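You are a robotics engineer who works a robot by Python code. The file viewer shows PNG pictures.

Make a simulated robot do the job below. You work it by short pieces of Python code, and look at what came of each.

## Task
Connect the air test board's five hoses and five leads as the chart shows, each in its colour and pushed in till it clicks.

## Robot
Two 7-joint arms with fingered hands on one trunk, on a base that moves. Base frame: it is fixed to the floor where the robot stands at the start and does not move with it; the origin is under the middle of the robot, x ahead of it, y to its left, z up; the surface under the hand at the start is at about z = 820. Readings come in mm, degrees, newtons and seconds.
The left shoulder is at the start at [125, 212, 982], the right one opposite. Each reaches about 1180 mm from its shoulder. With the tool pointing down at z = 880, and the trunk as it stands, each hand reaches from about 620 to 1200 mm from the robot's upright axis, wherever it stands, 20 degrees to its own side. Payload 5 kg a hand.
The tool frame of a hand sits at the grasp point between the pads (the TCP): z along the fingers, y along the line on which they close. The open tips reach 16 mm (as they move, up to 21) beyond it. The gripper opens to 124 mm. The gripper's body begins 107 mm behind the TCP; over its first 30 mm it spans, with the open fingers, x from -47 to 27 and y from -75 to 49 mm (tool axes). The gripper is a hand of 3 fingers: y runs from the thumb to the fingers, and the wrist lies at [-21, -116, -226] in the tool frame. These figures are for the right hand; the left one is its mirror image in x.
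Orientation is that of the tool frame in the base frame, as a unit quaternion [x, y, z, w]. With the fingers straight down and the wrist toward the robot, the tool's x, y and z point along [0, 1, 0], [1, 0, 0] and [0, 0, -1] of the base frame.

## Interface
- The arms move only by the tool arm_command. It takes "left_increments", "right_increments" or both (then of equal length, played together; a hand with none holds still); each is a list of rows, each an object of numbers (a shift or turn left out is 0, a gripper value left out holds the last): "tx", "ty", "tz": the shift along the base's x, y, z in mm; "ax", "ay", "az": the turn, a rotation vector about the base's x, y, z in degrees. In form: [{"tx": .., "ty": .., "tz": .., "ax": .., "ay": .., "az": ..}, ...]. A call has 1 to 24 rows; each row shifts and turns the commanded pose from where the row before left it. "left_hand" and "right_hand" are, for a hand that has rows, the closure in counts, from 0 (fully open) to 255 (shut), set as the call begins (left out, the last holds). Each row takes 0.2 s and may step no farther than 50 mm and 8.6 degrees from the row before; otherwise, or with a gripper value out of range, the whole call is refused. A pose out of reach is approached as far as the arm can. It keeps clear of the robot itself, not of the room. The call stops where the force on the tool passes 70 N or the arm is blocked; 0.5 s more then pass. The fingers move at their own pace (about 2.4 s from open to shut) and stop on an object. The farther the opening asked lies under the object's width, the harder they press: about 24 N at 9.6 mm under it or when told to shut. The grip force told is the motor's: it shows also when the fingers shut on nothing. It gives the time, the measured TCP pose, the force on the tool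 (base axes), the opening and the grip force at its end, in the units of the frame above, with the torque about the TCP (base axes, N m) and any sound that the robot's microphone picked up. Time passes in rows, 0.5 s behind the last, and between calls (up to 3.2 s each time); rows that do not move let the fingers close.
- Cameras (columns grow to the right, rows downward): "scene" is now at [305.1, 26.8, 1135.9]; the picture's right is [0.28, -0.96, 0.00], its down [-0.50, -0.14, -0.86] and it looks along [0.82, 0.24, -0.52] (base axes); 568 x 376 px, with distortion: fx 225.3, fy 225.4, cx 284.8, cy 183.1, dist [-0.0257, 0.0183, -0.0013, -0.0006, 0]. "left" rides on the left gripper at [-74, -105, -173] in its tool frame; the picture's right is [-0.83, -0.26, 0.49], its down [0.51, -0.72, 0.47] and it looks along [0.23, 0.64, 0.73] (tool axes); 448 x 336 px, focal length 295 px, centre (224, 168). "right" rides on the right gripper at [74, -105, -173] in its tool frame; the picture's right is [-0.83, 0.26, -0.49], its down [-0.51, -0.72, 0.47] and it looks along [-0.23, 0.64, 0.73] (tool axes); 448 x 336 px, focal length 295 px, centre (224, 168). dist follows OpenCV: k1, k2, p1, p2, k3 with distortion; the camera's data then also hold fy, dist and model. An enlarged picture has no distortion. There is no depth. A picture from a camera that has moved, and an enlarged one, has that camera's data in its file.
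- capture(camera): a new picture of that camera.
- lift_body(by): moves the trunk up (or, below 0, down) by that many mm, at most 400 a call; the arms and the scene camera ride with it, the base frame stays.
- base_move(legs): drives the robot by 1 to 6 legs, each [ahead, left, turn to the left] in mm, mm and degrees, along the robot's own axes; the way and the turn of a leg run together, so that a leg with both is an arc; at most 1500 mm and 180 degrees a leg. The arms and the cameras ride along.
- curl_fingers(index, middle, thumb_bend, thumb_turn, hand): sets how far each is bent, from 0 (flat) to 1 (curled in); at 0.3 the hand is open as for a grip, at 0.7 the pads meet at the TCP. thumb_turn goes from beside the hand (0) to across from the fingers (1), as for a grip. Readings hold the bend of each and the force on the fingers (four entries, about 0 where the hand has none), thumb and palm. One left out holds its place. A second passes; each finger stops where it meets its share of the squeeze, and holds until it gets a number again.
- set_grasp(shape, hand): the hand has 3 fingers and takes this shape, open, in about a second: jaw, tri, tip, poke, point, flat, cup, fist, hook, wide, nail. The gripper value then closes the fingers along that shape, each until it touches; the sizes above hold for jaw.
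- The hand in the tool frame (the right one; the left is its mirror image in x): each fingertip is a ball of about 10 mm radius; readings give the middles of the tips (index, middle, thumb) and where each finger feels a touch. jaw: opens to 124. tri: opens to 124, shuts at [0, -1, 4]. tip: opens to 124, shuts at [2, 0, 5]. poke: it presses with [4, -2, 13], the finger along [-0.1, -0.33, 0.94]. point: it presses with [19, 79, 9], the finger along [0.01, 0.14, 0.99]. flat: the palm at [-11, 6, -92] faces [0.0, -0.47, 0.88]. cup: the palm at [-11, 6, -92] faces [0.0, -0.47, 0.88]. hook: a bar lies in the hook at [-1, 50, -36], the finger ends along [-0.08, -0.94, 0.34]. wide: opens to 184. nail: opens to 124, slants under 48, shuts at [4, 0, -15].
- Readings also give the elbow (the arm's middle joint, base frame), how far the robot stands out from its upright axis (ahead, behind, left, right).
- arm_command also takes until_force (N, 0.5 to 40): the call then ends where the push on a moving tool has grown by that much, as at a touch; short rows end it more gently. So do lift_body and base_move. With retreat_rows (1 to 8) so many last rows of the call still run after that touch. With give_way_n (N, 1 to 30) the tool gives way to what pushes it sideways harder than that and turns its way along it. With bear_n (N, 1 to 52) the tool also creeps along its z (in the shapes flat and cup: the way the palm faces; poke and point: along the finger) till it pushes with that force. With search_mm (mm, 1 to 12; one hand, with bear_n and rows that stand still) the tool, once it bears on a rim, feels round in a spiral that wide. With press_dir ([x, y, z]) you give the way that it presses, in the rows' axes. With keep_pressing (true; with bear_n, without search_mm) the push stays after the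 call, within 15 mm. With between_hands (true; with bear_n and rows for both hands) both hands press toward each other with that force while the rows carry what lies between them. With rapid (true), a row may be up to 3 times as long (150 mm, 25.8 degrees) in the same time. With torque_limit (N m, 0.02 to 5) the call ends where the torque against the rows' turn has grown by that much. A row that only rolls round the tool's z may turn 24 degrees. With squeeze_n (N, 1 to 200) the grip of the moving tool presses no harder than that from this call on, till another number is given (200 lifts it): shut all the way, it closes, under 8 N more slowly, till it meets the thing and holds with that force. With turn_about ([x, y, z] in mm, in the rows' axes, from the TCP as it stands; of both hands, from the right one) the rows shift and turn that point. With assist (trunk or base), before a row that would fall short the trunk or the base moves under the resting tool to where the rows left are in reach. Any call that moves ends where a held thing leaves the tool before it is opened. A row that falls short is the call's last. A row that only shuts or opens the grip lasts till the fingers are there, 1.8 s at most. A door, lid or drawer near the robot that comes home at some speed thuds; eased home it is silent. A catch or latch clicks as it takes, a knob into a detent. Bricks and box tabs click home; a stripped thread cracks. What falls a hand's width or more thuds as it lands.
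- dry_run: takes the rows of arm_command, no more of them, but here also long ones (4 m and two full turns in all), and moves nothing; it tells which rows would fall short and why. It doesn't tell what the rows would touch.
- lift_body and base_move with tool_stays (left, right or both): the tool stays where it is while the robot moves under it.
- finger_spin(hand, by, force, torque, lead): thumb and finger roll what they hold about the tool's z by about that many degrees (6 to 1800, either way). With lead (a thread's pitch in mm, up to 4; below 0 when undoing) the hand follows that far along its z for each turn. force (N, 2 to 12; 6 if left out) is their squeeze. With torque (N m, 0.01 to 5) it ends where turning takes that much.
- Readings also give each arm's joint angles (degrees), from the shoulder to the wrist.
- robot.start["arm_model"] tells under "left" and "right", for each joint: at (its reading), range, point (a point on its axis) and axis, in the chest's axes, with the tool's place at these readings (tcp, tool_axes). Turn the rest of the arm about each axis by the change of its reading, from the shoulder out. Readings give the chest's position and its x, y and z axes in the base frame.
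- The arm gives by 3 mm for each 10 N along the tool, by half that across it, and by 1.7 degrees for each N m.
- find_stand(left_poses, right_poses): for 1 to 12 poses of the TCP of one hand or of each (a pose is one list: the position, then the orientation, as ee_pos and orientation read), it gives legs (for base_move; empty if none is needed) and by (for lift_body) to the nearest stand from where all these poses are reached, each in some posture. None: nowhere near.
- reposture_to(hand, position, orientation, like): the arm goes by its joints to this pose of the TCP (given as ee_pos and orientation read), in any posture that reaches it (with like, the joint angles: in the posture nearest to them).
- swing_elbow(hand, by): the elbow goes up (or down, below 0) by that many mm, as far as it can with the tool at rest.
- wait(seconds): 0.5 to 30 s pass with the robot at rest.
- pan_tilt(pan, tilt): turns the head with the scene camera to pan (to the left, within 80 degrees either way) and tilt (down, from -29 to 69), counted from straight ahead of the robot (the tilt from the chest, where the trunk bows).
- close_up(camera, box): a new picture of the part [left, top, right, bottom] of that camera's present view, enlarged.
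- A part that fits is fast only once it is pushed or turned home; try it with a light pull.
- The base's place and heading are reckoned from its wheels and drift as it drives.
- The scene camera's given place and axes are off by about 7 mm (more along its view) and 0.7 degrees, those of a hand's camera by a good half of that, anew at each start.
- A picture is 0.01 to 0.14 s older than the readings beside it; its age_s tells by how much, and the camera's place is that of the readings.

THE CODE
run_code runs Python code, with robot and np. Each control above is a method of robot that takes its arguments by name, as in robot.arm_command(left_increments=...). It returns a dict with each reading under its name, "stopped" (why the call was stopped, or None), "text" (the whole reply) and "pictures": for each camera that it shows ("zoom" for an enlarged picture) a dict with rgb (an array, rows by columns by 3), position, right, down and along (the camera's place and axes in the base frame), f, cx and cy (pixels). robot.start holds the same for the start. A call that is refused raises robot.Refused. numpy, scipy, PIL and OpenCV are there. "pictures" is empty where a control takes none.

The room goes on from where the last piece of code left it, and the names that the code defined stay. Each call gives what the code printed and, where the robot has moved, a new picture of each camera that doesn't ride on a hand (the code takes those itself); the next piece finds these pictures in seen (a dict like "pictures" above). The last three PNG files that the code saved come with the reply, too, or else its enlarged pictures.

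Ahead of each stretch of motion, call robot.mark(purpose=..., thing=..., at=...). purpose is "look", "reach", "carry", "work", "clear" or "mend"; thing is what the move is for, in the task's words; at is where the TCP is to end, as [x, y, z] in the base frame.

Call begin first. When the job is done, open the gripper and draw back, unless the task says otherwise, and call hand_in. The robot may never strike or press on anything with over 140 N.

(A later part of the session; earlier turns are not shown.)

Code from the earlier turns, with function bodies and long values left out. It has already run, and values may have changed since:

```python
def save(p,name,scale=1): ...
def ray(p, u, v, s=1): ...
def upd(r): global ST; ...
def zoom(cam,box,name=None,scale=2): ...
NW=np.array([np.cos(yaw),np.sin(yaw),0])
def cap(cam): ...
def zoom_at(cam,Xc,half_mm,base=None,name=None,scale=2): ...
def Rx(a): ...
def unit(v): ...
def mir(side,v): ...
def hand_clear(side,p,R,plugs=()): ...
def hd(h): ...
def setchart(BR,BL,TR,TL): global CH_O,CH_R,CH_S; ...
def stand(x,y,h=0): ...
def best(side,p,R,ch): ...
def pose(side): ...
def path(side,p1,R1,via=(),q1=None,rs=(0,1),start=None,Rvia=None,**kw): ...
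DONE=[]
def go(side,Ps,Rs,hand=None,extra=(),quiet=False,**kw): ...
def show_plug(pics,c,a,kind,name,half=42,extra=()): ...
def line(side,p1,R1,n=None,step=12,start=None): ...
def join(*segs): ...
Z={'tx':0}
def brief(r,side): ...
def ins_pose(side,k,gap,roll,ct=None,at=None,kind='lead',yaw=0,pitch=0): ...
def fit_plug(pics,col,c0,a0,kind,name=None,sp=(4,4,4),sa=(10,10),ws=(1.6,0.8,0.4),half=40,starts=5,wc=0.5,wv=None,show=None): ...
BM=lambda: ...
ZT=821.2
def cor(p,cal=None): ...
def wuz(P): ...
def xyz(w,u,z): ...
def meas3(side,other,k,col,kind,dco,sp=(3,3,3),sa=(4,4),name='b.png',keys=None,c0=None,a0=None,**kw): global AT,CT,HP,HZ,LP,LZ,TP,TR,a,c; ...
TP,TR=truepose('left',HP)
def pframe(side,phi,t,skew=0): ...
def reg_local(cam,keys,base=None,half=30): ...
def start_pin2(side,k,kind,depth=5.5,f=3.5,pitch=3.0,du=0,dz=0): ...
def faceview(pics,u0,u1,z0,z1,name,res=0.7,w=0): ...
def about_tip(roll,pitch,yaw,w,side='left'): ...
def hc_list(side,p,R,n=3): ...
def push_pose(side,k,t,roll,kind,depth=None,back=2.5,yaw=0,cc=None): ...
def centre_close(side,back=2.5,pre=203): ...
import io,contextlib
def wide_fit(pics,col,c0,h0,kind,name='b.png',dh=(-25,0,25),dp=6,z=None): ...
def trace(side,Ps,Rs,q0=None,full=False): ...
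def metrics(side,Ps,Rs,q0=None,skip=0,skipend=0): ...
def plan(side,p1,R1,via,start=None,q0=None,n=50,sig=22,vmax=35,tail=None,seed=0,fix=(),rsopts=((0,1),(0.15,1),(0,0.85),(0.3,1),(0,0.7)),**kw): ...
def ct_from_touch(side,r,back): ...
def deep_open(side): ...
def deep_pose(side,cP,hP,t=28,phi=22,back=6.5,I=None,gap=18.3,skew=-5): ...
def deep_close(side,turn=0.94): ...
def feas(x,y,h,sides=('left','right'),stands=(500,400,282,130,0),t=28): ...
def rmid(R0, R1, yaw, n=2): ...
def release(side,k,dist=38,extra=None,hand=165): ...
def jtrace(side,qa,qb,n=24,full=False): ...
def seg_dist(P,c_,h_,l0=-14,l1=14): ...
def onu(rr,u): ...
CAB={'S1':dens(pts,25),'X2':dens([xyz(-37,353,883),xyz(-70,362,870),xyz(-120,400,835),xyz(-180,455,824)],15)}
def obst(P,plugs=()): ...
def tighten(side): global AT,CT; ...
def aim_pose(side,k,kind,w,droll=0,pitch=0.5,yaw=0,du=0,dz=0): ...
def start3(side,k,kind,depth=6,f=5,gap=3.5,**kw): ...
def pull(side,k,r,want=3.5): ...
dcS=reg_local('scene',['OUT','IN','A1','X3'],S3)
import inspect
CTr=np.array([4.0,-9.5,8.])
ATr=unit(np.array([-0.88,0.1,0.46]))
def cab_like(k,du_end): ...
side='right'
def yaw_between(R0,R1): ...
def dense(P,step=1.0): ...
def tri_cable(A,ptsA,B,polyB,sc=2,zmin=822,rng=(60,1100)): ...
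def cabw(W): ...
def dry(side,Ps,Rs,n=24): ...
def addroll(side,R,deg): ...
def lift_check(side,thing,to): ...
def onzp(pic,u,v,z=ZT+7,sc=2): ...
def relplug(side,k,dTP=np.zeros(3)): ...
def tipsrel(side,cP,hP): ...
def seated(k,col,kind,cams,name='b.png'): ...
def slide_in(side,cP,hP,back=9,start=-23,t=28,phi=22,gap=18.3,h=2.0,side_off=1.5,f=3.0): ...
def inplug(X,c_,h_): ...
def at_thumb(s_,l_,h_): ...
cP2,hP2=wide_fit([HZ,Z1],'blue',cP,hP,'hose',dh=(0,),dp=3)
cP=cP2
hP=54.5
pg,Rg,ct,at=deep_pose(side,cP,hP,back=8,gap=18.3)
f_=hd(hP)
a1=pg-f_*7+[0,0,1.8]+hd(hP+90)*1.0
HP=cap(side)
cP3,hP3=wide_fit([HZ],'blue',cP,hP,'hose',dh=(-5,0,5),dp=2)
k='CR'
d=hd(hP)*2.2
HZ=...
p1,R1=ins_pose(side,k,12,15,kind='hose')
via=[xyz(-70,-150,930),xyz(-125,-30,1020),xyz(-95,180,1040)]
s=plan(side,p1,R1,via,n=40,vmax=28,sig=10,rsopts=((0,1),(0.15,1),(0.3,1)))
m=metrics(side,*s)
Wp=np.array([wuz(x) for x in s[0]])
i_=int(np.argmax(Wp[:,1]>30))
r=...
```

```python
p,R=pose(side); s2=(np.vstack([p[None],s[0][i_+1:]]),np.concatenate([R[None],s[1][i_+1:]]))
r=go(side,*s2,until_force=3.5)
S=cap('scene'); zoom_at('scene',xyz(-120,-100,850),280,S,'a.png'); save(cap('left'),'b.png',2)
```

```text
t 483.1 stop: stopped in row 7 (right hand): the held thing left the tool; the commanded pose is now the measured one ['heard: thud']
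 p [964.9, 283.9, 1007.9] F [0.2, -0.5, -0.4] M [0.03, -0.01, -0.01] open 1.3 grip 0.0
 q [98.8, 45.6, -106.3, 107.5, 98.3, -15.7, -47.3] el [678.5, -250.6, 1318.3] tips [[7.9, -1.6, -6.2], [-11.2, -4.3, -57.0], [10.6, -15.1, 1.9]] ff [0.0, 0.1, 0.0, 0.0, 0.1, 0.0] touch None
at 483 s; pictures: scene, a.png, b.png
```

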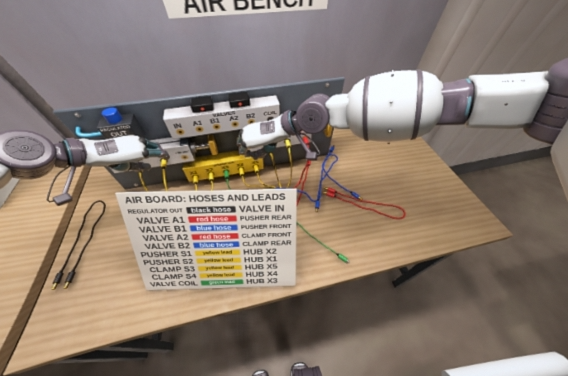

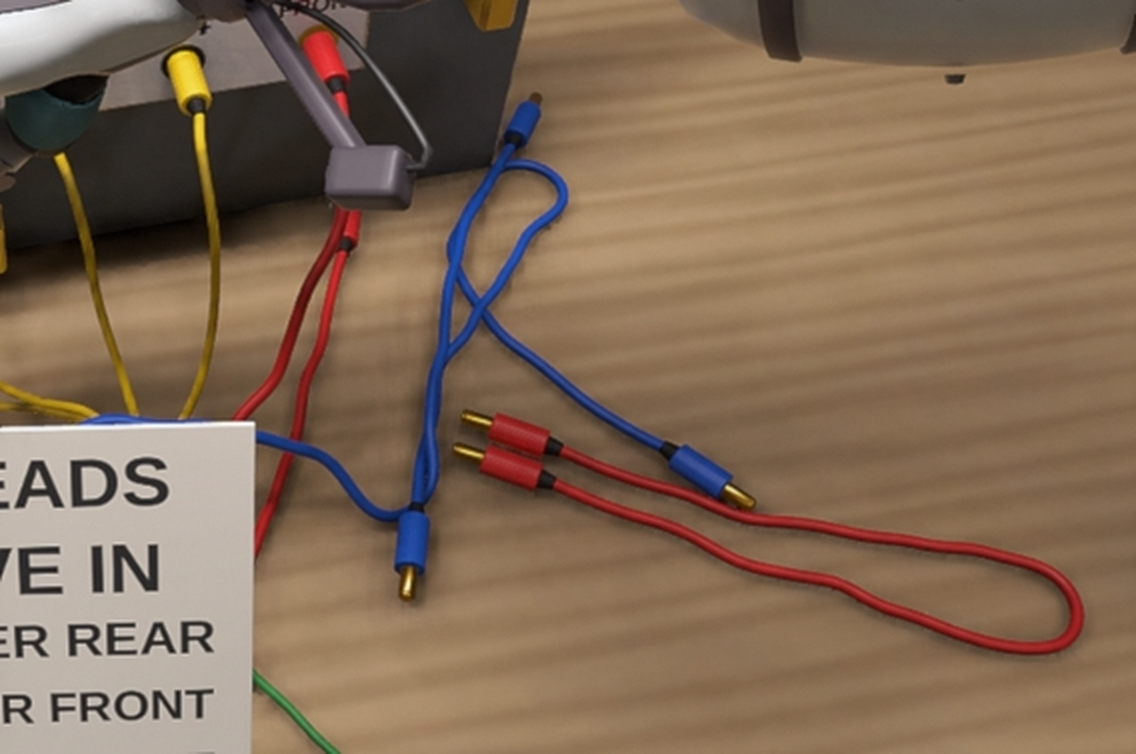

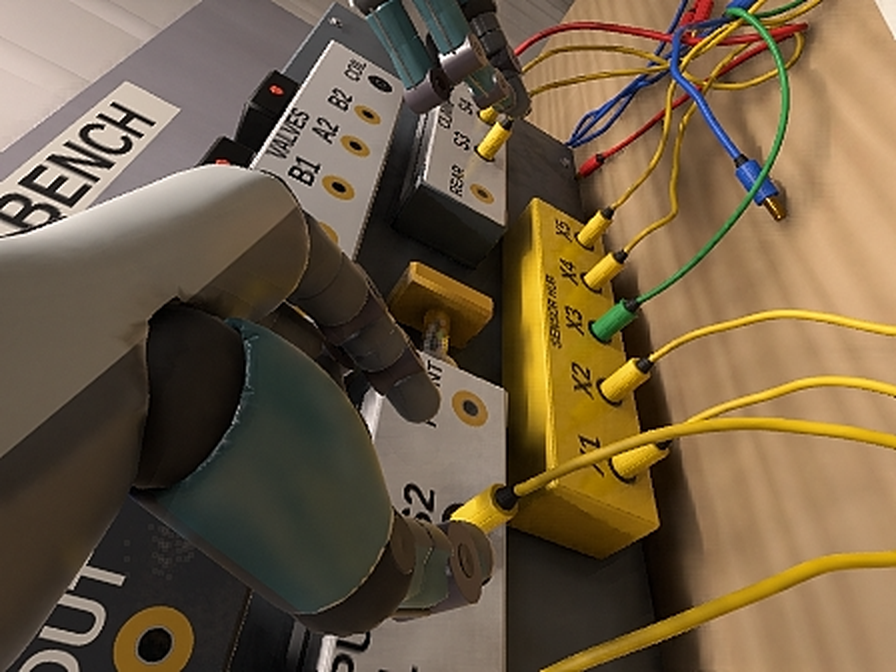

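```python
S=cap('scene'); S['dc']=dcS; L=cap('left'); dcL=reg_local('left',['CR','COIL','B2','A2','PF'],L); L['dc']=dcL
RP=cap('right'); save(RP,'a.png',2)
zoom('left',[290,0,448,119],'b.png',2)
Z=Z if isinstance(Z,dict) else Z
ZS=zoom_at('scene',xyz(-70,-120,830),150,S,'c.png'); ZS['dc']=dcS
```

```text
reg left ['CR', 'B2', 'COIL', 'A2', 'B2', 'COIL', 'A2', 'B2', 'PF'] [ 0.54  0.1  -0.44 -0.01  0.07 -0.04] rms 0.12
at 483 s; pictures: a.png, b.png, c.png
```

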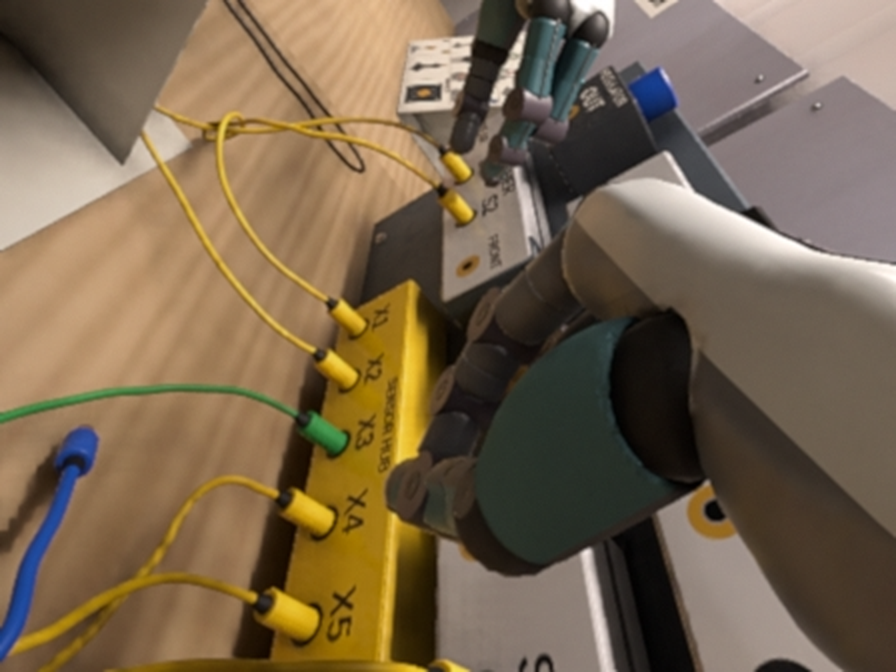

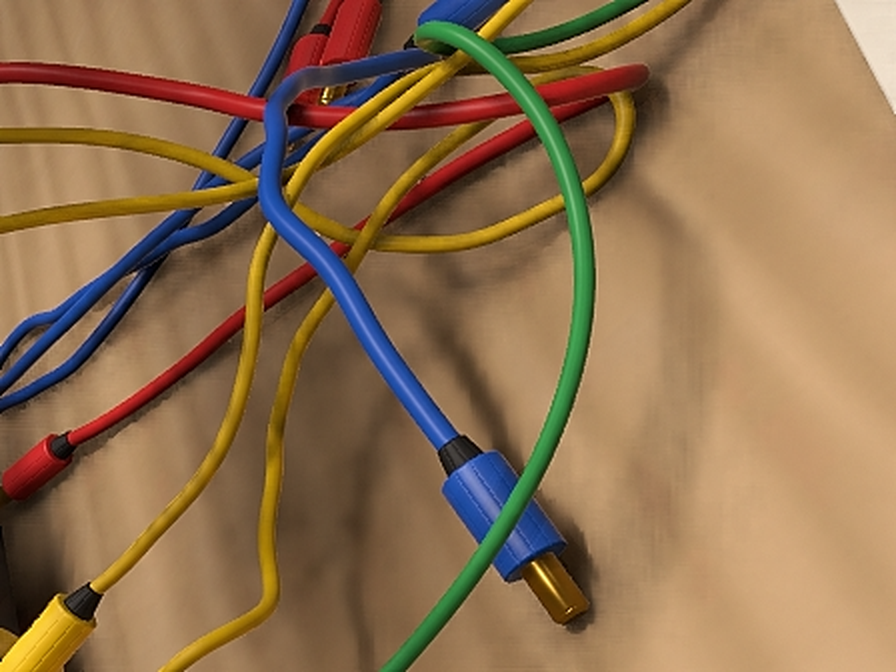

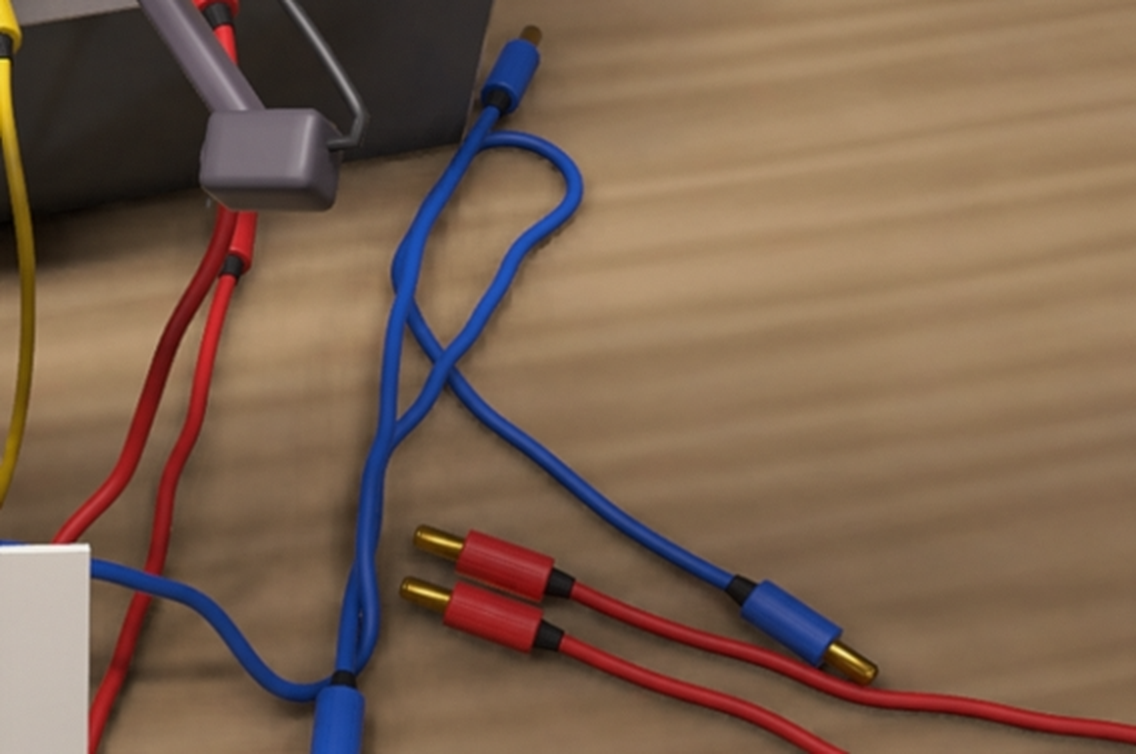

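```python
dcR=reg_local('right',['PF','PR','OUT','B2'],RP); RP['dc']=dcR
def tri2(A,ua,B,ub,sc=2):
    o1,d1=ray(cor(A),ua[0]/sc,ua[1]/sc); o2,d2=ray(cor(B),ub[0]/sc,ub[1]/sc); d1=unit(d1); d2=unit(d2)
    t=np.linalg.lstsq(np.c_[d1,-d2],o2-o1,rcond=None)[0]; X1=o1+d1*t[0]; X2=o2+d2*t[1]; return (X1+X2)/2,np.linalg.norm(X1-X2)
c0,e=tri2(L,(755,180),RP,(78,447)); print(wuz(c0),e)
A=zoom_at('left',c0,40,L); A['dc']=dcL; B=zoom_at('right',c0,40,RP); B['dc']=dcR
best_=None
for h_ in (90,105,120):
    for pz in (-0.1,-0.4):
        buf=io.StringIO()
        with contextlib.redirect_stdout(buf): cc,aa=fit_plug([A,B],'blue',c0,unit(hd(h_)+[0,0,pz]),'hose',None,sp=(4,4,4),sa=(12,12),starts=2)
        sc=float(buf.getvalue().split('score')[1].split()[0])
        if best_ is None or sc>best_[0]: best_=(sc,cc,aa)
sc,cD,aD=best_; show_plug([A,B],cD,aD,'hose','a.png'); hD=np.degrees(np.arctan2(aD[1],aD[0])); print(sc,cD,wuz(cD),'h above table',cD[2]-ZT,'heading',hD,'pitch',np.degrees(np.arcsin(aD[2])))
CG=tri_cable(L,[(640,298),(680,275),(720,240),(755,195),(778,145),(788,100),(782,60),(760,25)],RP,[(300,416),(270,400),(230,391),(170,389),(110,394),(50,405),(0,416),(-60,435)])
CBl=tri_cable(L,[(735,152),(715,125),(697,95),(680,75)],RP,[(70,478),(55,520),(35,560),(20,610),(0,650),(-10,680)])
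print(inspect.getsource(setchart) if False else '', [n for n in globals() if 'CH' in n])
```

```text
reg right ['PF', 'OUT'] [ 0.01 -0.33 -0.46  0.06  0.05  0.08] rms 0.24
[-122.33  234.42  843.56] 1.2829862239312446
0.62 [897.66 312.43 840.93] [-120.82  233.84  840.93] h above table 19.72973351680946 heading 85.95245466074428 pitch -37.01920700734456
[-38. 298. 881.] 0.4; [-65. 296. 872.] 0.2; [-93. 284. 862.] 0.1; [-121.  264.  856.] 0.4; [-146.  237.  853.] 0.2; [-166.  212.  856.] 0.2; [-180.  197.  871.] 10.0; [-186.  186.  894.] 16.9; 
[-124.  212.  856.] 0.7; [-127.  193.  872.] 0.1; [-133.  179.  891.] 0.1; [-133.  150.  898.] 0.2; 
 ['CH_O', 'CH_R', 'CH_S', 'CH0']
at 483 s; pictures: a.png
```

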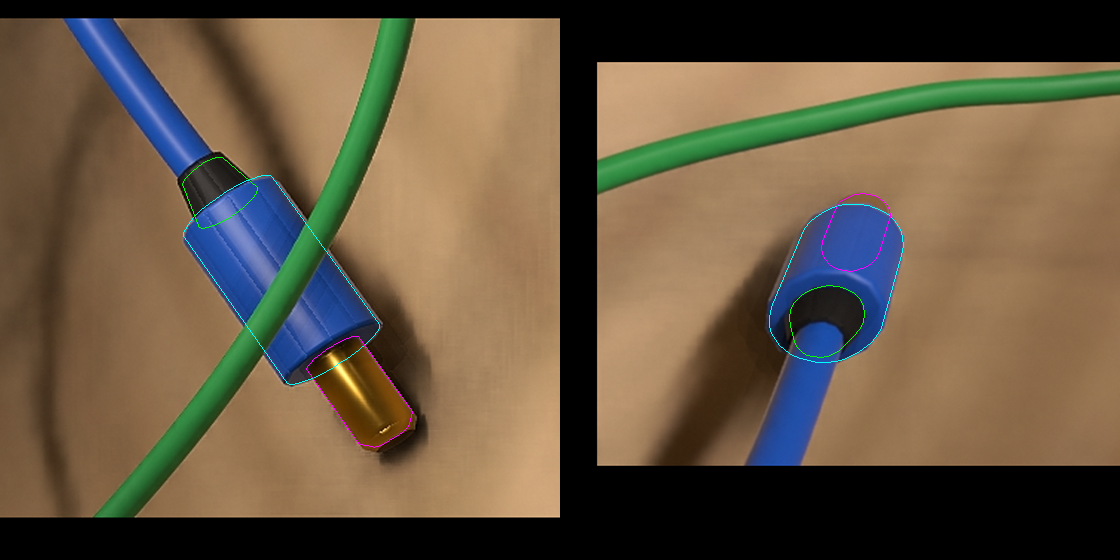

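```python
def tip_pose(side,cc,aa,t=28,roll=15,back=7,deep=0.0):
    sx=-1 if side=='right' else 1; tt=np.radians(t); at=np.array([sx*np.cos(tt),0,np.sin(tt)]); up=unit(-np.array([0,0,1.])+at*at[2]); Ft=np.c_[at,np.cross(up,at),up]
    uw=unit(np.array([0,0,1.])-aa*aa[2]); Fw=np.c_[aa,np.cross(uw,aa),uw]@Rx(np.radians(roll*(1 if side=='right' else -1))); R=Fw@Ft.T
    ct=mir(side,[1.6,-0.8,4.4])+at*back+up*deep; return cc-R@ct,R,ct,at
print(wuz(np.array([789.4,259.7,ZT])),wuz(np.array([818,514,ZT])))
CAB['X3']=cabw([(-36,298,880),(-65,296,872),(-93,284,862),(-121,264,856),(-146,237,853),(-166,212,856),(-185,170,880)])
USECAB=True
for t in (28,40):
  for roll in (0,-10,-20,-30):
    pg,Rg,ct,at=tip_pose(side,cD,aD,t=t,roll=roll); hc=hand_clear(side,pg,Rg,DONE); print(t,roll,(Rg[:,2]@BM()).round(2),hc,best(side,pg,Rg,stand(296.5,282)))
```

```text
[-233.42  191.15  821.2 ] [-181.86  441.81  821.2 ]
28 0 [-0.03 -0.15 -0.99] {'table': (48, 11), 'board': (-56, 16), 'chart': (137, 8), 'plugs': (25, 10), 'cable': (22, 11)} (-11, 0, array([  69.,    9.,  -69.,   68.,   83., -115., -114.]), array([ 727.,   23., 1096.]))
28 -10 [ 0.13 -0.17 -0.98] {'table': (42, 12), 'board': (-20, 16), 'chart': (130, 7), 'plugs': (35, 11), 'cable': (20, 12)} (21, 7, array([  74.,   13.,  -79.,   76.,   83., -108., -114.]), array([ 741.,   -2., 1125.]))
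28 -20 [ 0.28 -0.17 -0.95] {'table': (36, 13), 'board': (20, 16), 'chart': (108, 16), 'plugs': (41, 11), 'cable': (15, 12)} (52, 25, array([  90.,   14., -103.,   83.,   93.,  -90., -113.]), array([ 782.,  -11., 1230.]))
28 -30 [ 0.42 -0.16 -0.89] {'table': (28, 13), 'board': (62, 16), 'chart': (66, 16), 'plugs': (48, 11), 'cable': (10, 12)} (69, 22, array([ 105.,    8., -125.,   90.,  101.,  -70., -112.]), array([ 803.,   32., 1345.]))
40 0 [ 0.01  0.05 -1.  ] {'table': (48, 12), 'board': (-49, 16), 'chart': (136, 7), 'plugs': (16, 14), 'cable': (23, 12)} (0, 1, array([  63.,   12.,  -59.,   74.,   80., -114., -120.]), array([ 699.,   -2., 1060.]))
40 -10 [ 0.14  0.04 -0.99] {'table': (42, 12), 'board': (-16, 16), 'chart': (129, 7), 'plugs': (30, 14), 'cable': (17, 12)} (27, 11, array([  71.,   17.,  -73.,   80.,   84., -104., -121.]), array([ 723.,  -39., 1107.]))
40 -20 [ 0.27  0.04 -0.96] {'table': (36, 12), 'board': (20, 16), 'chart': (118, 16), 'plugs': (41, 11), 'cable': (12, 12)} (54, 30, array([  87.,   20.,  -98.,   87.,   94.,  -85., -122.]), array([ 767.,  -58., 1215.]))
40 -30 [ 0.4   0.05 -0.92] {'table': (29, 12), 'board': (58, 16), 'chart': (80, 16), 'plugs': (48, 11), 'cable': (5, 12)} (78, 25, array([ 104.,   15., -122.,   93.,  101.,  -65., -122.]), array([ 795.,  -23., 1336.]))
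at 483 s; pictures: none, as the robot has not moved
```

```python
pg,Rg,ct,at=tip_pose(side,cD,aD,t=30,roll=-25,back=6); p1=pg+[0,0,34]
USECAB=False
via=[xyz(-120,200,1010),xyz(-130,225,930)]
s=plan(side,p1,Rg,via,n=30,vmax=30,sig=10,rsopts=((0,0.85),(0,0.7),(0.1,0.85))); m=metrics(side,*s); USECAB=True
if m['defc']>-8 and m['m']>8 and m['n']<=24:
    robot.mark(purpose='mend',thing='blue hose: pick up the dropped plug',at=list(pg.round()))
    r=go(side,*s,hand=200)
    dcL=reg_local('left',['CR','COIL','B2','A2','PF'])
    A=zoom_at('left',cD,40); A['dc']=dcL; B=zoom_at('right',cD,40)
    cD2,aD2=fit_plug([A,B],'blue',cD,aD,'hose','a.png',sp=(2,2,2),sa=(5,5)); print(cD2-cD)
    save(cap('right'),'b.png',2); zoom('left',[290,0,448,119],'c.png',2)
```

```text
rs (0.1, 0.85) via [array([-147.,  209.,  975.]), array([-115.,  211.,  883.])]
n 17 {'board': (30, 16, 'r13'), 'chart': (53, 14, 'r2'), 'plugs': (35, 11, 'r0'), 'margin': (30, 3, 'r16'), 'self': (19, 0, 'r14')} dq 12 q [ 101.   12. -116.   89.  102.  -78. -114.]
t 487.2 stop:  []
 p [895.6, 309.1, 881.5] F [0.2, -0.4, 0.0] M [0.02, -0.02, -0.01] open 26.1 grip 0.0
 q [101.2, 12.4, -116.1, 89.0, 101.4, -78.4, -113.9] el [793.7, -2.7, 1324.4] tips [[2.0, 23.1, 6.6], [-11.2, -4.3, -57.0], [-0.3, -24.3, 3.5]] ff [0.0, 0.0, 0.0, 0.0, 0.0, 0.1] touch None
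reg left ['CR', 'B2', 'A2', 'B2', 'A2', 'B2', 'PF'] [ 0.39  0.21 -0.19 -0.01  0.07 -0.03] rms 0.16
fit shift [ 0.33 -0.05  0.56  0.18 -1.47] score 0.44 2nd [-0.02  0.   -0.   -0.01 -0.02]
[0.09 0.6  0.24]
at 487 s; pictures: scene, a.png, b.png, c.png
```

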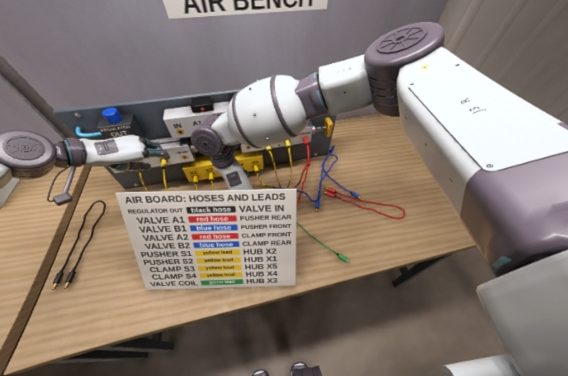

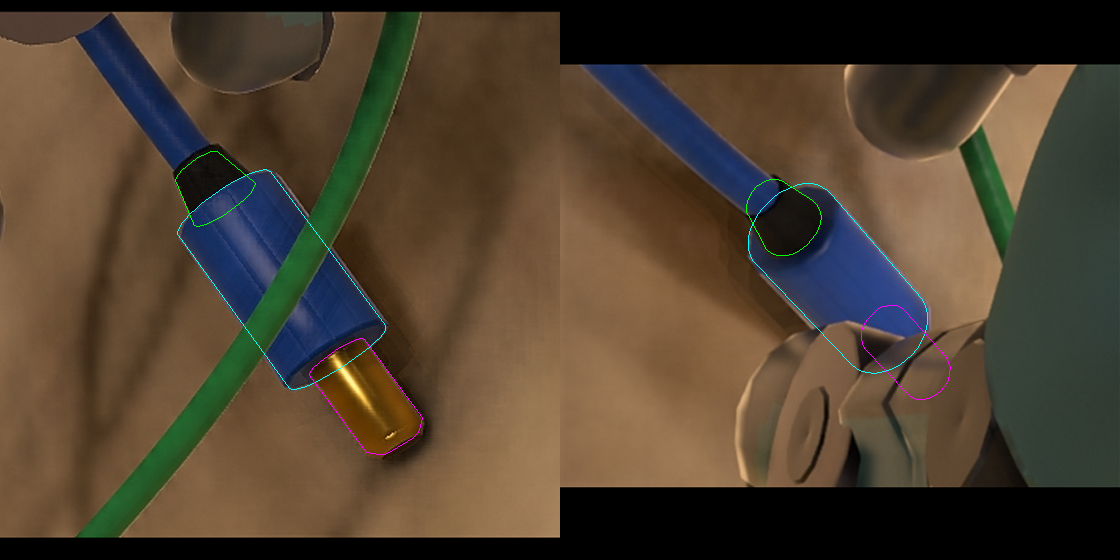

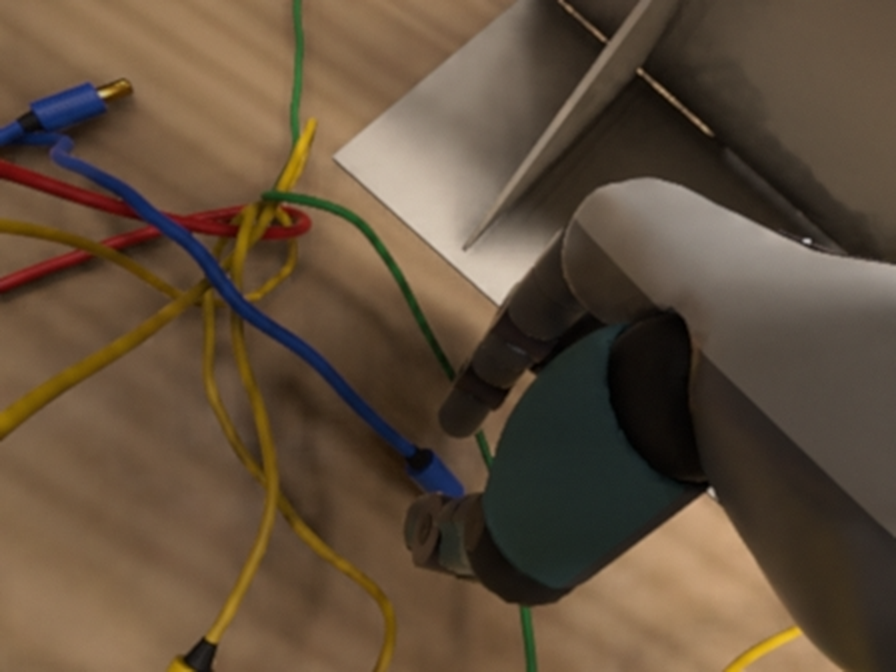

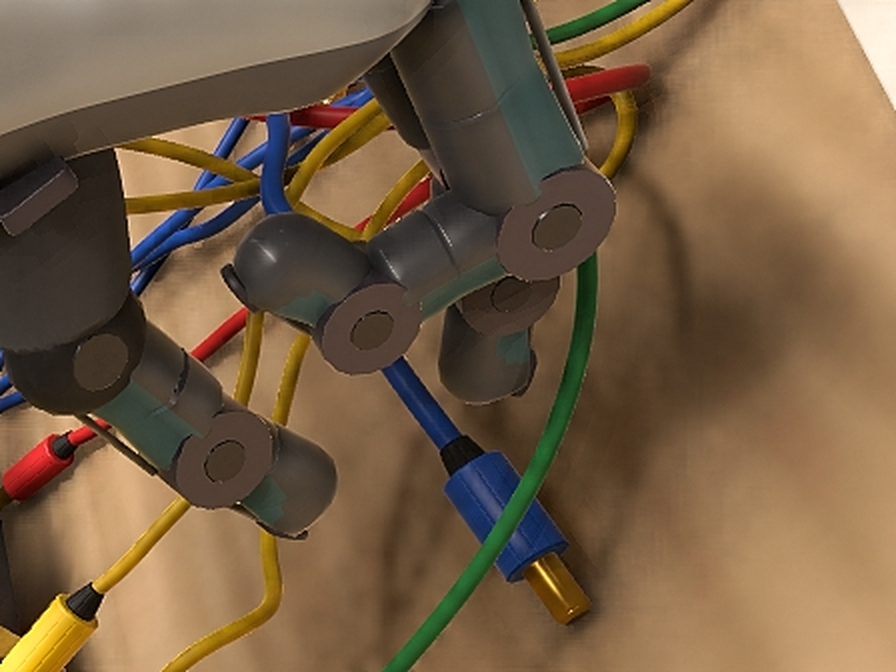

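```python
cD,aD=cD2,aD2
pg,Rg,ct,at=tip_pose(side,cD,aD,t=30,roll=-25,back=6,deep=0.8)
off=NW*2.5
s=join(line(side,pg+[0,0,16]+off,Rg,2),line(side,pg+[0,0,5]+off,Rg,2,start=(pg+[0,0,16]+off,Rg)),line(side,pg,Rg,1,start=(pg+[0,0,5]+off,Rg)))
r=go(side,*s,until_force=4)
A=zoom_at('left',cD,40); A['dc']=dcL; B=zoom_at('right',cD,40)
cD2,aD2=fit_plug([A,B],'blue',cD,aD,'hose','a.png',sp=(2,2,2),sa=(5,5)); p,R=pose(side); print('ct',R.T@(cD2-p),'want',ct,'at',R.T@aD2)
zoom('left',[320,30,430,112],'c.png',2)
```

```text
t 489.1 stop:  []
 p [894.2, 310.2, 847.8] F [1.0, 0.1, 0.2] M [0.02, 0.0, -0.01] open 26.1 grip 0.1
 q [98.8, 10.6, -117.6, 86.0, 100.3, -77.8, -114.2] el [794.9, 12.9, 1303.1] tips [[2.6, 22.6, 5.6], [-11.2, -4.3, -57.0], [-0.3, -24.3, 3.5]] ff [0.0, 0.0, 0.0, 0.0, 0.0, 0.1] touch None
fit shift [-0.33 -0.18 -0.12 -0.11  0.28] score 0.39 2nd [ 0.01 -0.    0.02 -0.03 -0.13]
ct [-3.07 -1.76  7.07] want [-4.   -0.8   6.71] at [-0.87  0.    0.5 ]
at 489 s; pictures: scene, a.png, c.png
```

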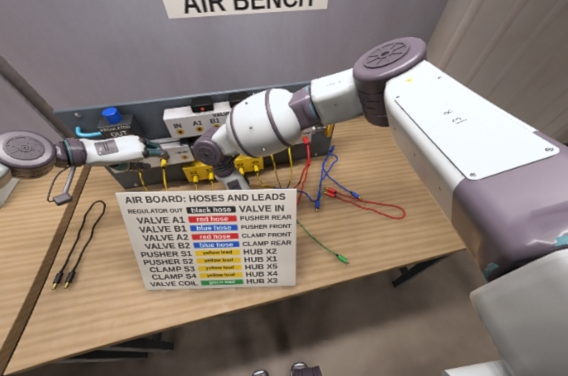

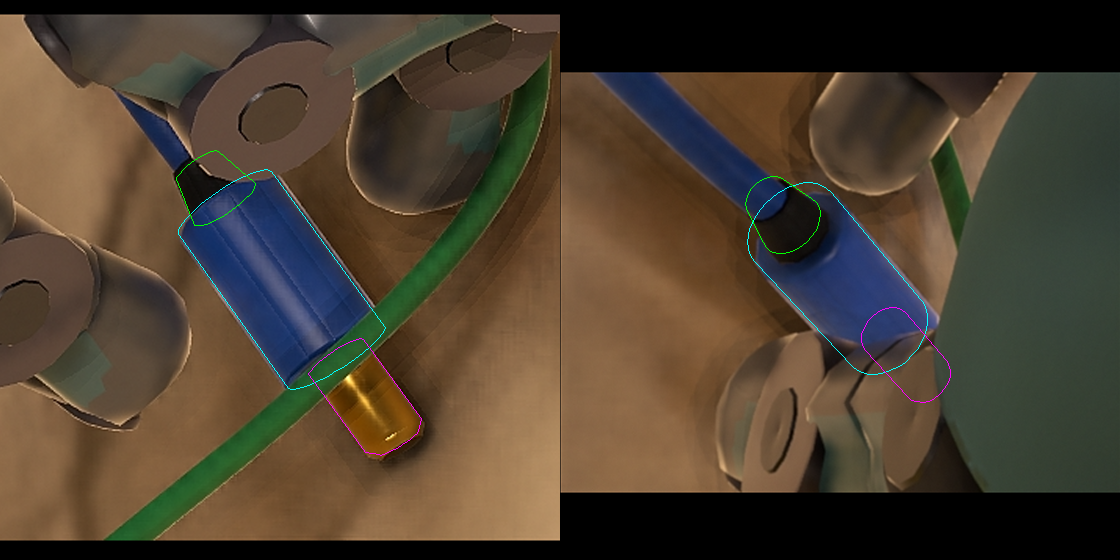

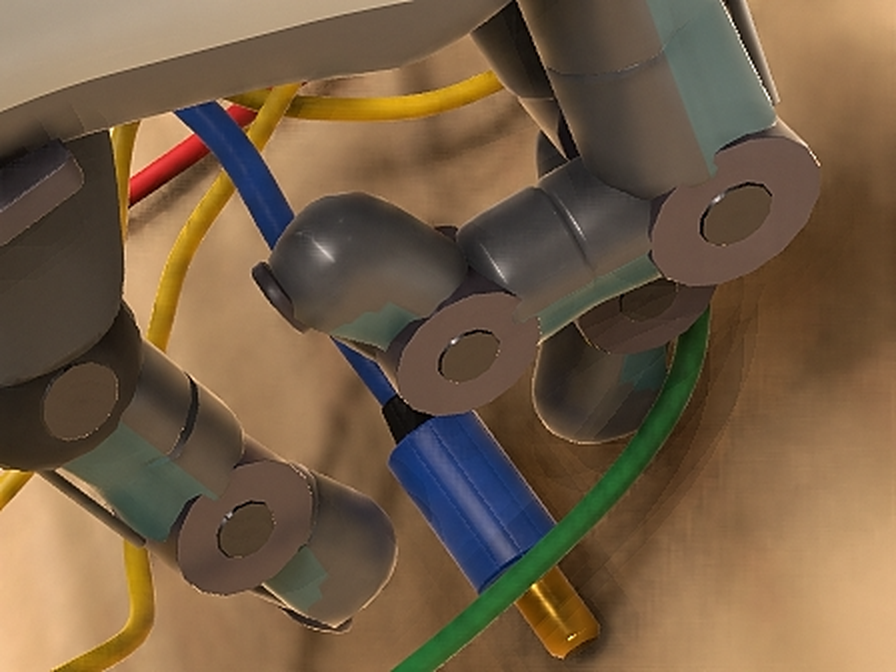

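```python
k='CR'
r=upd(robot.arm_command(right_increments=[Z,Z,Z,Z,Z,Z],right_hand=255,squeeze_n=200)); brief(r,side)
p,R=pose(side); CT=np.array([-3.8,-1.2,7.2]); AT=at.copy()
p1,R1=ins_pose(side,k,12,8,kind='hose'); print(hand_clear(side,*ins_pose(side,k,-17,8,kind='hose'),DONE))
USECAB=False
via=[p-aD*30+[0,0,8],xyz(-125,215,950),xyz(-85,205,1005)]
s=plan(side,p1,R1,via,n=30,vmax=28,sig=8,fix=(0,),rsopts=((0.2,0.9),(0.3,0.95),(0.15,0.85))); m=metrics(side,*s); USECAB=True; print(np.array([wuz(x) for x in s[0]]).round().T)
```

```text
t 491.0 stop:  []
 p [893.8, 310.8, 848.7] F [1.0, 0.7, 2.4] M [0.1, -0.04, -0.07] open 10.3 grip 24.1
 q [98.9, 10.7, -117.5, 86.1, 100.2, -77.7, -114.2] el [793.8, 10.1, 1303.0] tips [[8.7, 14.3, 4.7], [-12.4, -5.0, -66.4], [-0.6, -13.3, 2.1]] ff [19.8, 0.0, 0.0, 0.0, 22.1, 0.1] touch [[7.2, 8.3, 4.2], None, [2.0, -5.8, 4.4]]
{'table': (176, 11), 'board': (14, 13), 'chart': (91, 14), 'plugs': (15, 11), 'cable': (34, 11)}
rs (0.15, 0.85) via [array([-128.,  209.,  875.]), array([-123.,  191.,  893.]), array([-57., 222., 994.])]
n 17 {'table': (32, 13, 'r0'), 'board': (35, 16, 'r4'), 'chart': (55, 14, 'r15'), 'plugs': (22, 11, 'r17'), 'margin': (29, 3, 'r0'), 'self': (20, 0, 'r3')} dq 14 q [  97.   43. -105.  108.   77.  -20.  -35.]
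[[-125. -126. -126. -125. -124. -122. -119. -116. -111. -106. -100.  -93.
   -86.  -79.  -72.  -65.  -55.  -48.]
 [ 233.  226.  214.  210.  207.  205.  204.  203.  203.  204.  205.  207.
   209.  211.  212.  212.  210.  204.]
 [ 849.  857.  871.  876.  882.  888.  894.  901.  908.  917.  927.  937.
   948.  958.  968.  976.  986.  987.]]
at 491 s; pictures: scene
```

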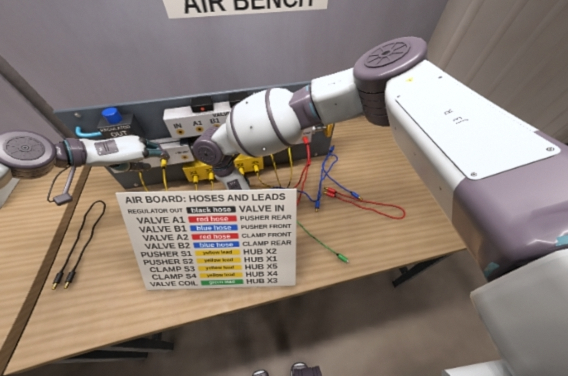

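```python
A=zoom_at('left',cD,40); A['dc']=dcL; B=zoom_at('right',cD,40)
cD2,aD2=fit_plug([A,B],'blue',cD,aD,'hose','a.png',sp=(3,3,3),sa=(12,8)); p,R=pose(side); print('ct',R.T@(cD2-p),'at',R.T@aD2)
ct_,at_=R.T@(cD2-p),R.T@aD2
for t in [r['right_touch'][0],r['right_touch'][2]]: d=np.array(t)-ct_; print('touch axial',(d@at_).round(1),(d-at_*(d@at_)).round(1))
```

```text
fit shift [-3.09  2.13 -3.12 11.99 -2.62] score 0.32 2nd [0.04 0.01 0.09 0.11 0.23]
ct [0.71 1.64 8.23] at [-0.87  0.21  0.45]
touch axial -6.0 [ 1.3  7.9 -1.3]
touch axial -4.4 [-2.6 -6.5 -1.8]
at 491 s; pictures: a.png
```

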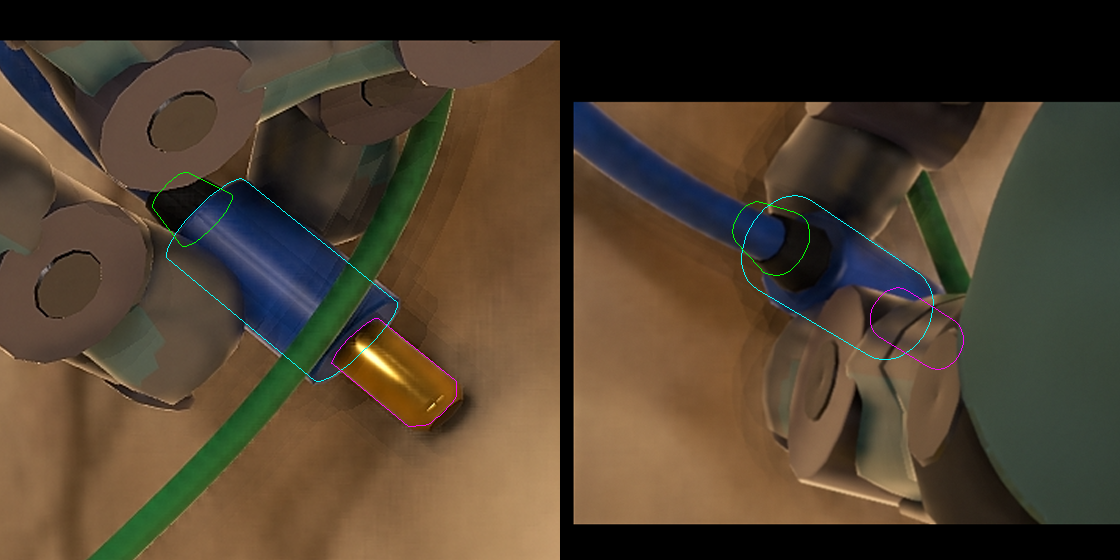

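```python
CT=np.array([-0.5,1.3,7.8]); AT=unit(np.array([-0.86,0.22,0.46]))
p1,R1=ins_pose(side,k,13,8,kind='hose'); print(hand_clear(side,*ins_pose(side,k,-17,8,kind='hose'),DONE))
USECAB=False
via=[p-aD*30+[0,0,8],xyz(-123,200,910),xyz(-65,218,1000)]
s=path(side,p1,R1,via=via,vmax=28,rs=(0.15,0.85)); Q=trace(side,*s); m=metrics(side,*s); USECAB=True; print(m)
if m['cl']>14 and m['m']>8 and m['n']<=24:
    robot.mark(purpose='carry',thing='blue hose to CLAMP REAR',at=list(p1.round()))
    r=go(side,*s)
    if r[side+'_grip_force']>8:
        dcL=reg_local('left',['CR','COIL','B2','A2','PF'])
        meas3(side,'left',k,'blue','hose',dcL,sp=(3,2,2),sa=(9,9))
        for dr in (-4,0,4):
            pp=aim_pose(side,k,'hose',17,droll=dr,pitch=1.0); print(dr,hc_list(side,*pp),hand_clear(side,*pp,DONE))
    S=cap('scene'); zoom_at('scene',xyz(-120,-100,850),280,S,'a.png')
```

```text
{'table': (175, 11), 'board': (-1, 13), 'chart': (71, 14), 'plugs': (14, 11), 'cable': (33, 11)}
n 19 {'table': (32, 13, 'r0'), 'board': (29, 13, 'r19'), 'chart': (26, 14, 'r17'), 'plugs': (24, 11, 'r19'), 'margin': (29, 3, 'r0'), 'self': (19, 0, 'r3')} dq 16 q [ 90.  45. -98. 110.  58. -22.  -8.]
{'defc': -9.047222657690163, 'cl': 23.79645759362478, 'clend': 23.79645759362478, 'm': 29.5, 'mend': 34.43425242395665, 'dq': 16.387746561720107, 'q': array([ 90.45,  45.3 , -97.92, 109.57,  57.7 , -22.22,  -7.81]), 'err': np.float64(2.749798185629083), 'n': 19}
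t 495.2 stop:  []
 p [976.6, 286.1, 988.4] F [-0.4, -0.2, -0.6] M [0.01, -0.01, 0.06] open 8.6 grip 24.4
 q [92.6, 45.0, -100.7, 109.0, 59.5, -20.3, -8.5] el [677.5, -245.2, 1284.1] tips [[8.4, 13.0, 5.0], [-11.7, -3.2, -70.5], [-6.7, -11.0, 1.7]] ff [22.4, 0.0, 0.0, 0.0, 22.7, 0.1] touch [[5.9, 7.2, 5.7], None, [-2.4, -4.9, 2.6]]
reg left ['CR', 'B2', 'COIL', 'A2', 'B2', 'COIL', 'A2', 'B2', 'PF'] [ 0.53  0.49  0.04  0.02  0.07 -0.04] rms 0.34
reg right ['IN', 'PF'] [-0.79 -0.35  0.55  0.04 -0.08  0.02] rms 0.24
true-read [-0.56  0.79 -0.97]
fit shift [ 3.43  1.24  4.55 19.29  1.47] score 0.41 2nd [ 0.   -0.01  0.01 -0.05 -0.01]
tip-port: w -10.16 u 11.60 z 3.56 axis yaw 20.0 pitch 1.1
CT [-4.92  4.37  5.54] AT [-0.72  0.52  0.46]
-4 [(13, -5.8), (7, 3.4), (12, 11.1)] {'table': (171, 11), 'board': (-6, 13), 'chart': (30, 14), 'plugs': (24, 11), 'cable': (43, 11)}
0 [(13, -6.9), (7, 3.5), (12, 9.6)] {'table': (169, 11), 'board': (-7, 13), 'chart': (31, 14), 'plugs': (22, 11), 'cable': (41, 11)}
4 [(13, -6.8), (7, 3.5), (12, 8.3)] {'table': (167, 11), 'board': (-7, 13), 'chart': (33, 14), 'plugs': (20, 11), 'cable': (38, 11)}
at 496 s; pictures: scene, b.png, a.png
```

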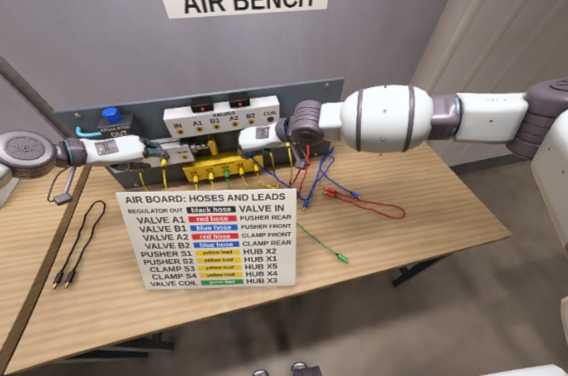

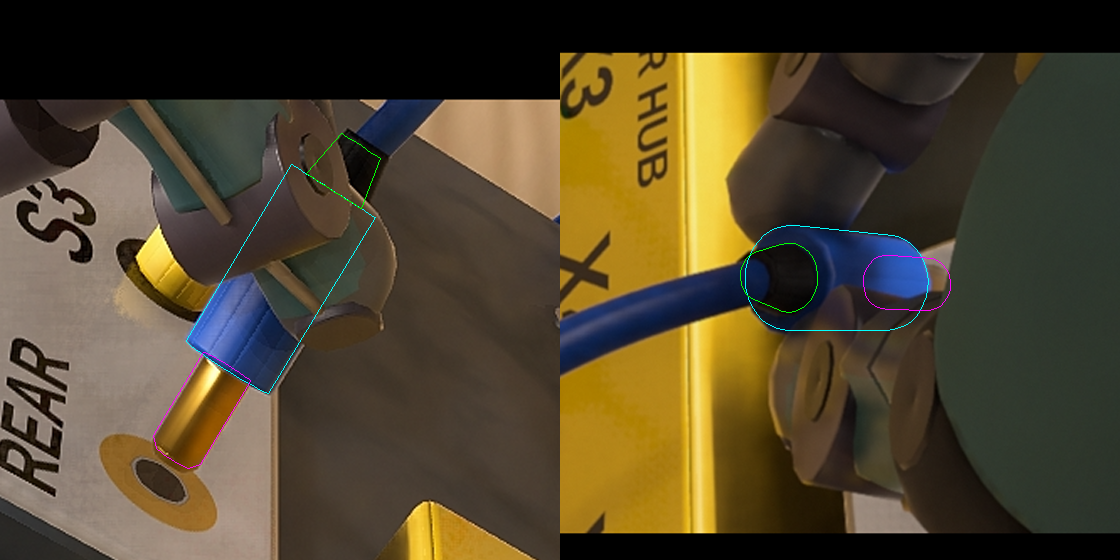

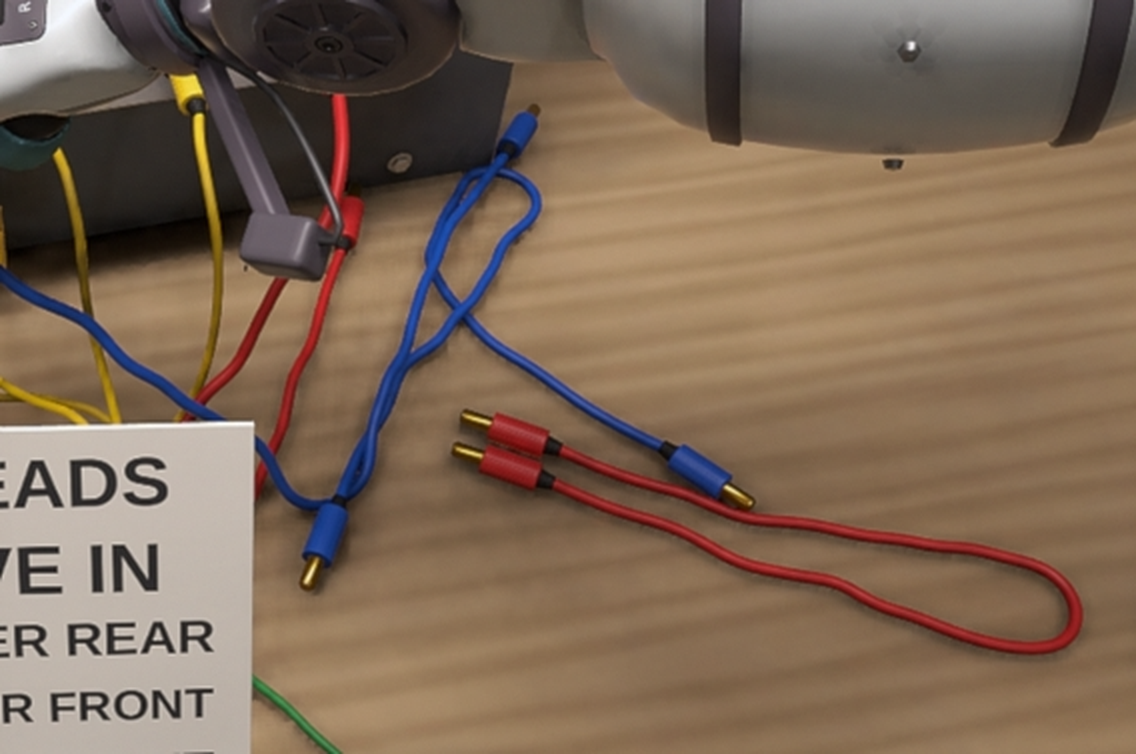

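```python
pa,Ra=aim_pose(side,k,'hose',-6,droll=-3,pitch=1.0,yaw=1); print(hand_clear(side,pa,Ra,DONE))
robot.mark(purpose='work',thing='blue hose into CLAMP REAR',at=list((pa+NW*20).round()))
s=line(side,pa,Ra,5,start=(TP,TR)); Q=trace(side,*s)
r=go(side,*s)
meas3(side,'left',k,'blue','hose',dcL,sp=(2,2,2),sa=(7,7))
for w_ in (6,9,15): print(w_,hc_list(side,*aim_pose(side,k,'hose',w_,pitch=1.0,yaw=2)))
```

```text
{'table': (171, 11), 'board': (17, 13), 'chart': (9, 14), 'plugs': (34, 11), 'cable': (45, 11)}
n 5 {'board': (17, 13, 'r5'), 'chart': (9, 14, 'r5'), 'plugs': (22, 11, 'r0'), 'cable': (37, 11, 'r0'), 'margin': (29, 4, 'r5')} dq 8 q [ 79.  42. -85. 114.  29. -44.  20.]
t 497.5 stop:  []
 p [977.2, 286.4, 986.5] F [0.3, 0.1, -0.5] M [0.01, -0.04, 0.01] open 8.0 grip 23.9
 q [78.6, 42.5, -84.8, 114.6, 29.5, -44.4, 19.5] el [663.3, -226.6, 1204.4] tips [[13.9, 9.3, 3.9], [-11.7, -3.2, -70.5], [-9.6, -7.5, 1.7]] ff [18.2, 0.1, 0.0, 0.0, 18.1, 0.0] touch [[9.2, 5.3, 5.0], None, [-2.5, -5.5, 2.5]]
reg right ['IN', 'A1', 'PF'] [ 0.17 -0.23 -0.42 -0.01 -0.03 -0.01] rms 0.37
true-read [-0.37 -0.02  0.28]
fit shift [ 3.29 -2.41 -0.34  1.85  7.92] score 0.40 2nd [ 0.01  0.   -0.01 -0.    0.03]
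tip-port: w -4.03 u -2.59 z 6.57 axis yaw 2.8 pitch 8.9
CT [-8.48  4.03  7.52] AT [-0.75  0.57  0.33]
6 [(13, 1.5), (7, 5.7), (12, 19.4)]
9 [(13, -1.3), (7, 2.7), (17, 16.5)]
15 [(13, -6.4), (7, -3.3), (17, 10.5)]
at 498 s; pictures: scene, b.png
```

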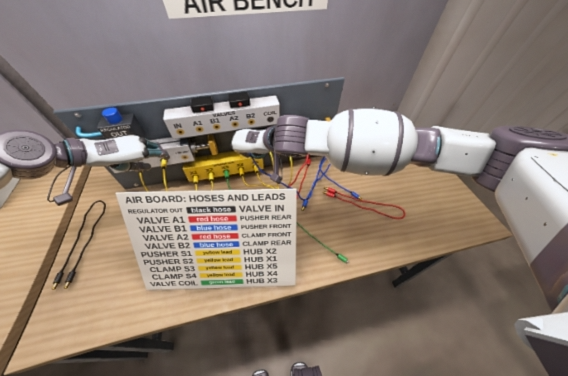

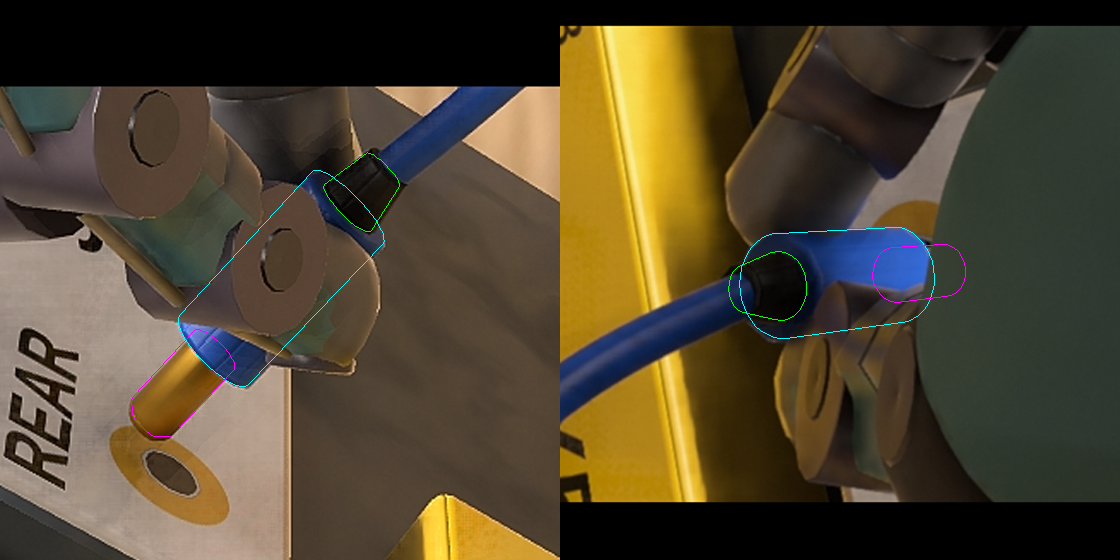

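```python
pa,Ra=aim_pose(side,k,'hose',-3,pitch=3.5,yaw=3); pb=pa+NW*10.5; print(hand_clear(side,pa,Ra,DONE),hc_list(side,pb,Ra))
s=join(line(side,pa,Ra,2,start=(TP,TR)),line(side,pb,Ra,4,start=(pa,Ra)))
r=go(side,*s,until_force=7); print(np.array(r['right_force'])@BM())
meas3(side,'left',k,'blue','hose',dcL,sp=(2,2,2),sa=(7,7)); print(hc_list(side,TP,TR))
```

```text
{'table': (174, 11), 'board': (13, 13), 'chart': (25, 14), 'plugs': (35, 11), 'cable': (48, 11)} [(13, 2.4), (7, 8.6), (12, 19.8)]
t 499.5 stop:  []
 p [984.2, 290.0, 982.6] F [-6.2, -2.5, -0.6] M [0.02, 0.03, 0.11] open 7.4 grip 24.0
 q [81.7, 40.7, -86.1, 110.9, 39.1, -45.0, 16.0] el [683.5, -218.5, 1218.2] tips [[11.8, 8.1, 3.8], [-11.7, -3.2, -70.5], [-12.1, -8.6, 0.0]] ff [23.1, 0.0, 0.0, 0.0, 21.3, 0.0] touch [[6.7, 5.1, 3.8], None, [-5.0, -4.3, 2.5]]
[-6.4  -1.93 -0.6 ]
reg right ['A1', 'B1', 'A1', 'B1', 'PF'] [ 0.08 -0.75 -0.42  0.03 -0.09 -0.06] rms 0.99
true-read [-0.67  0.63  0.32]
fit shift [ -3.04   3.99   0.29  22.91 -10.63] score 0.31 2nd [  0.38  -2.46   1.15 -11.56   5.46]
tip-port: w -3.09 u 15.85 z -6.07 axis yaw 25.4 pitch -6.5
CT [-3.99  5.55  5.89] AT [-0.41  0.81  0.42]
[(13, 7.0), (7, 13.0), (12, 24.2)]
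at 500 s; pictures: scene, b.png
```

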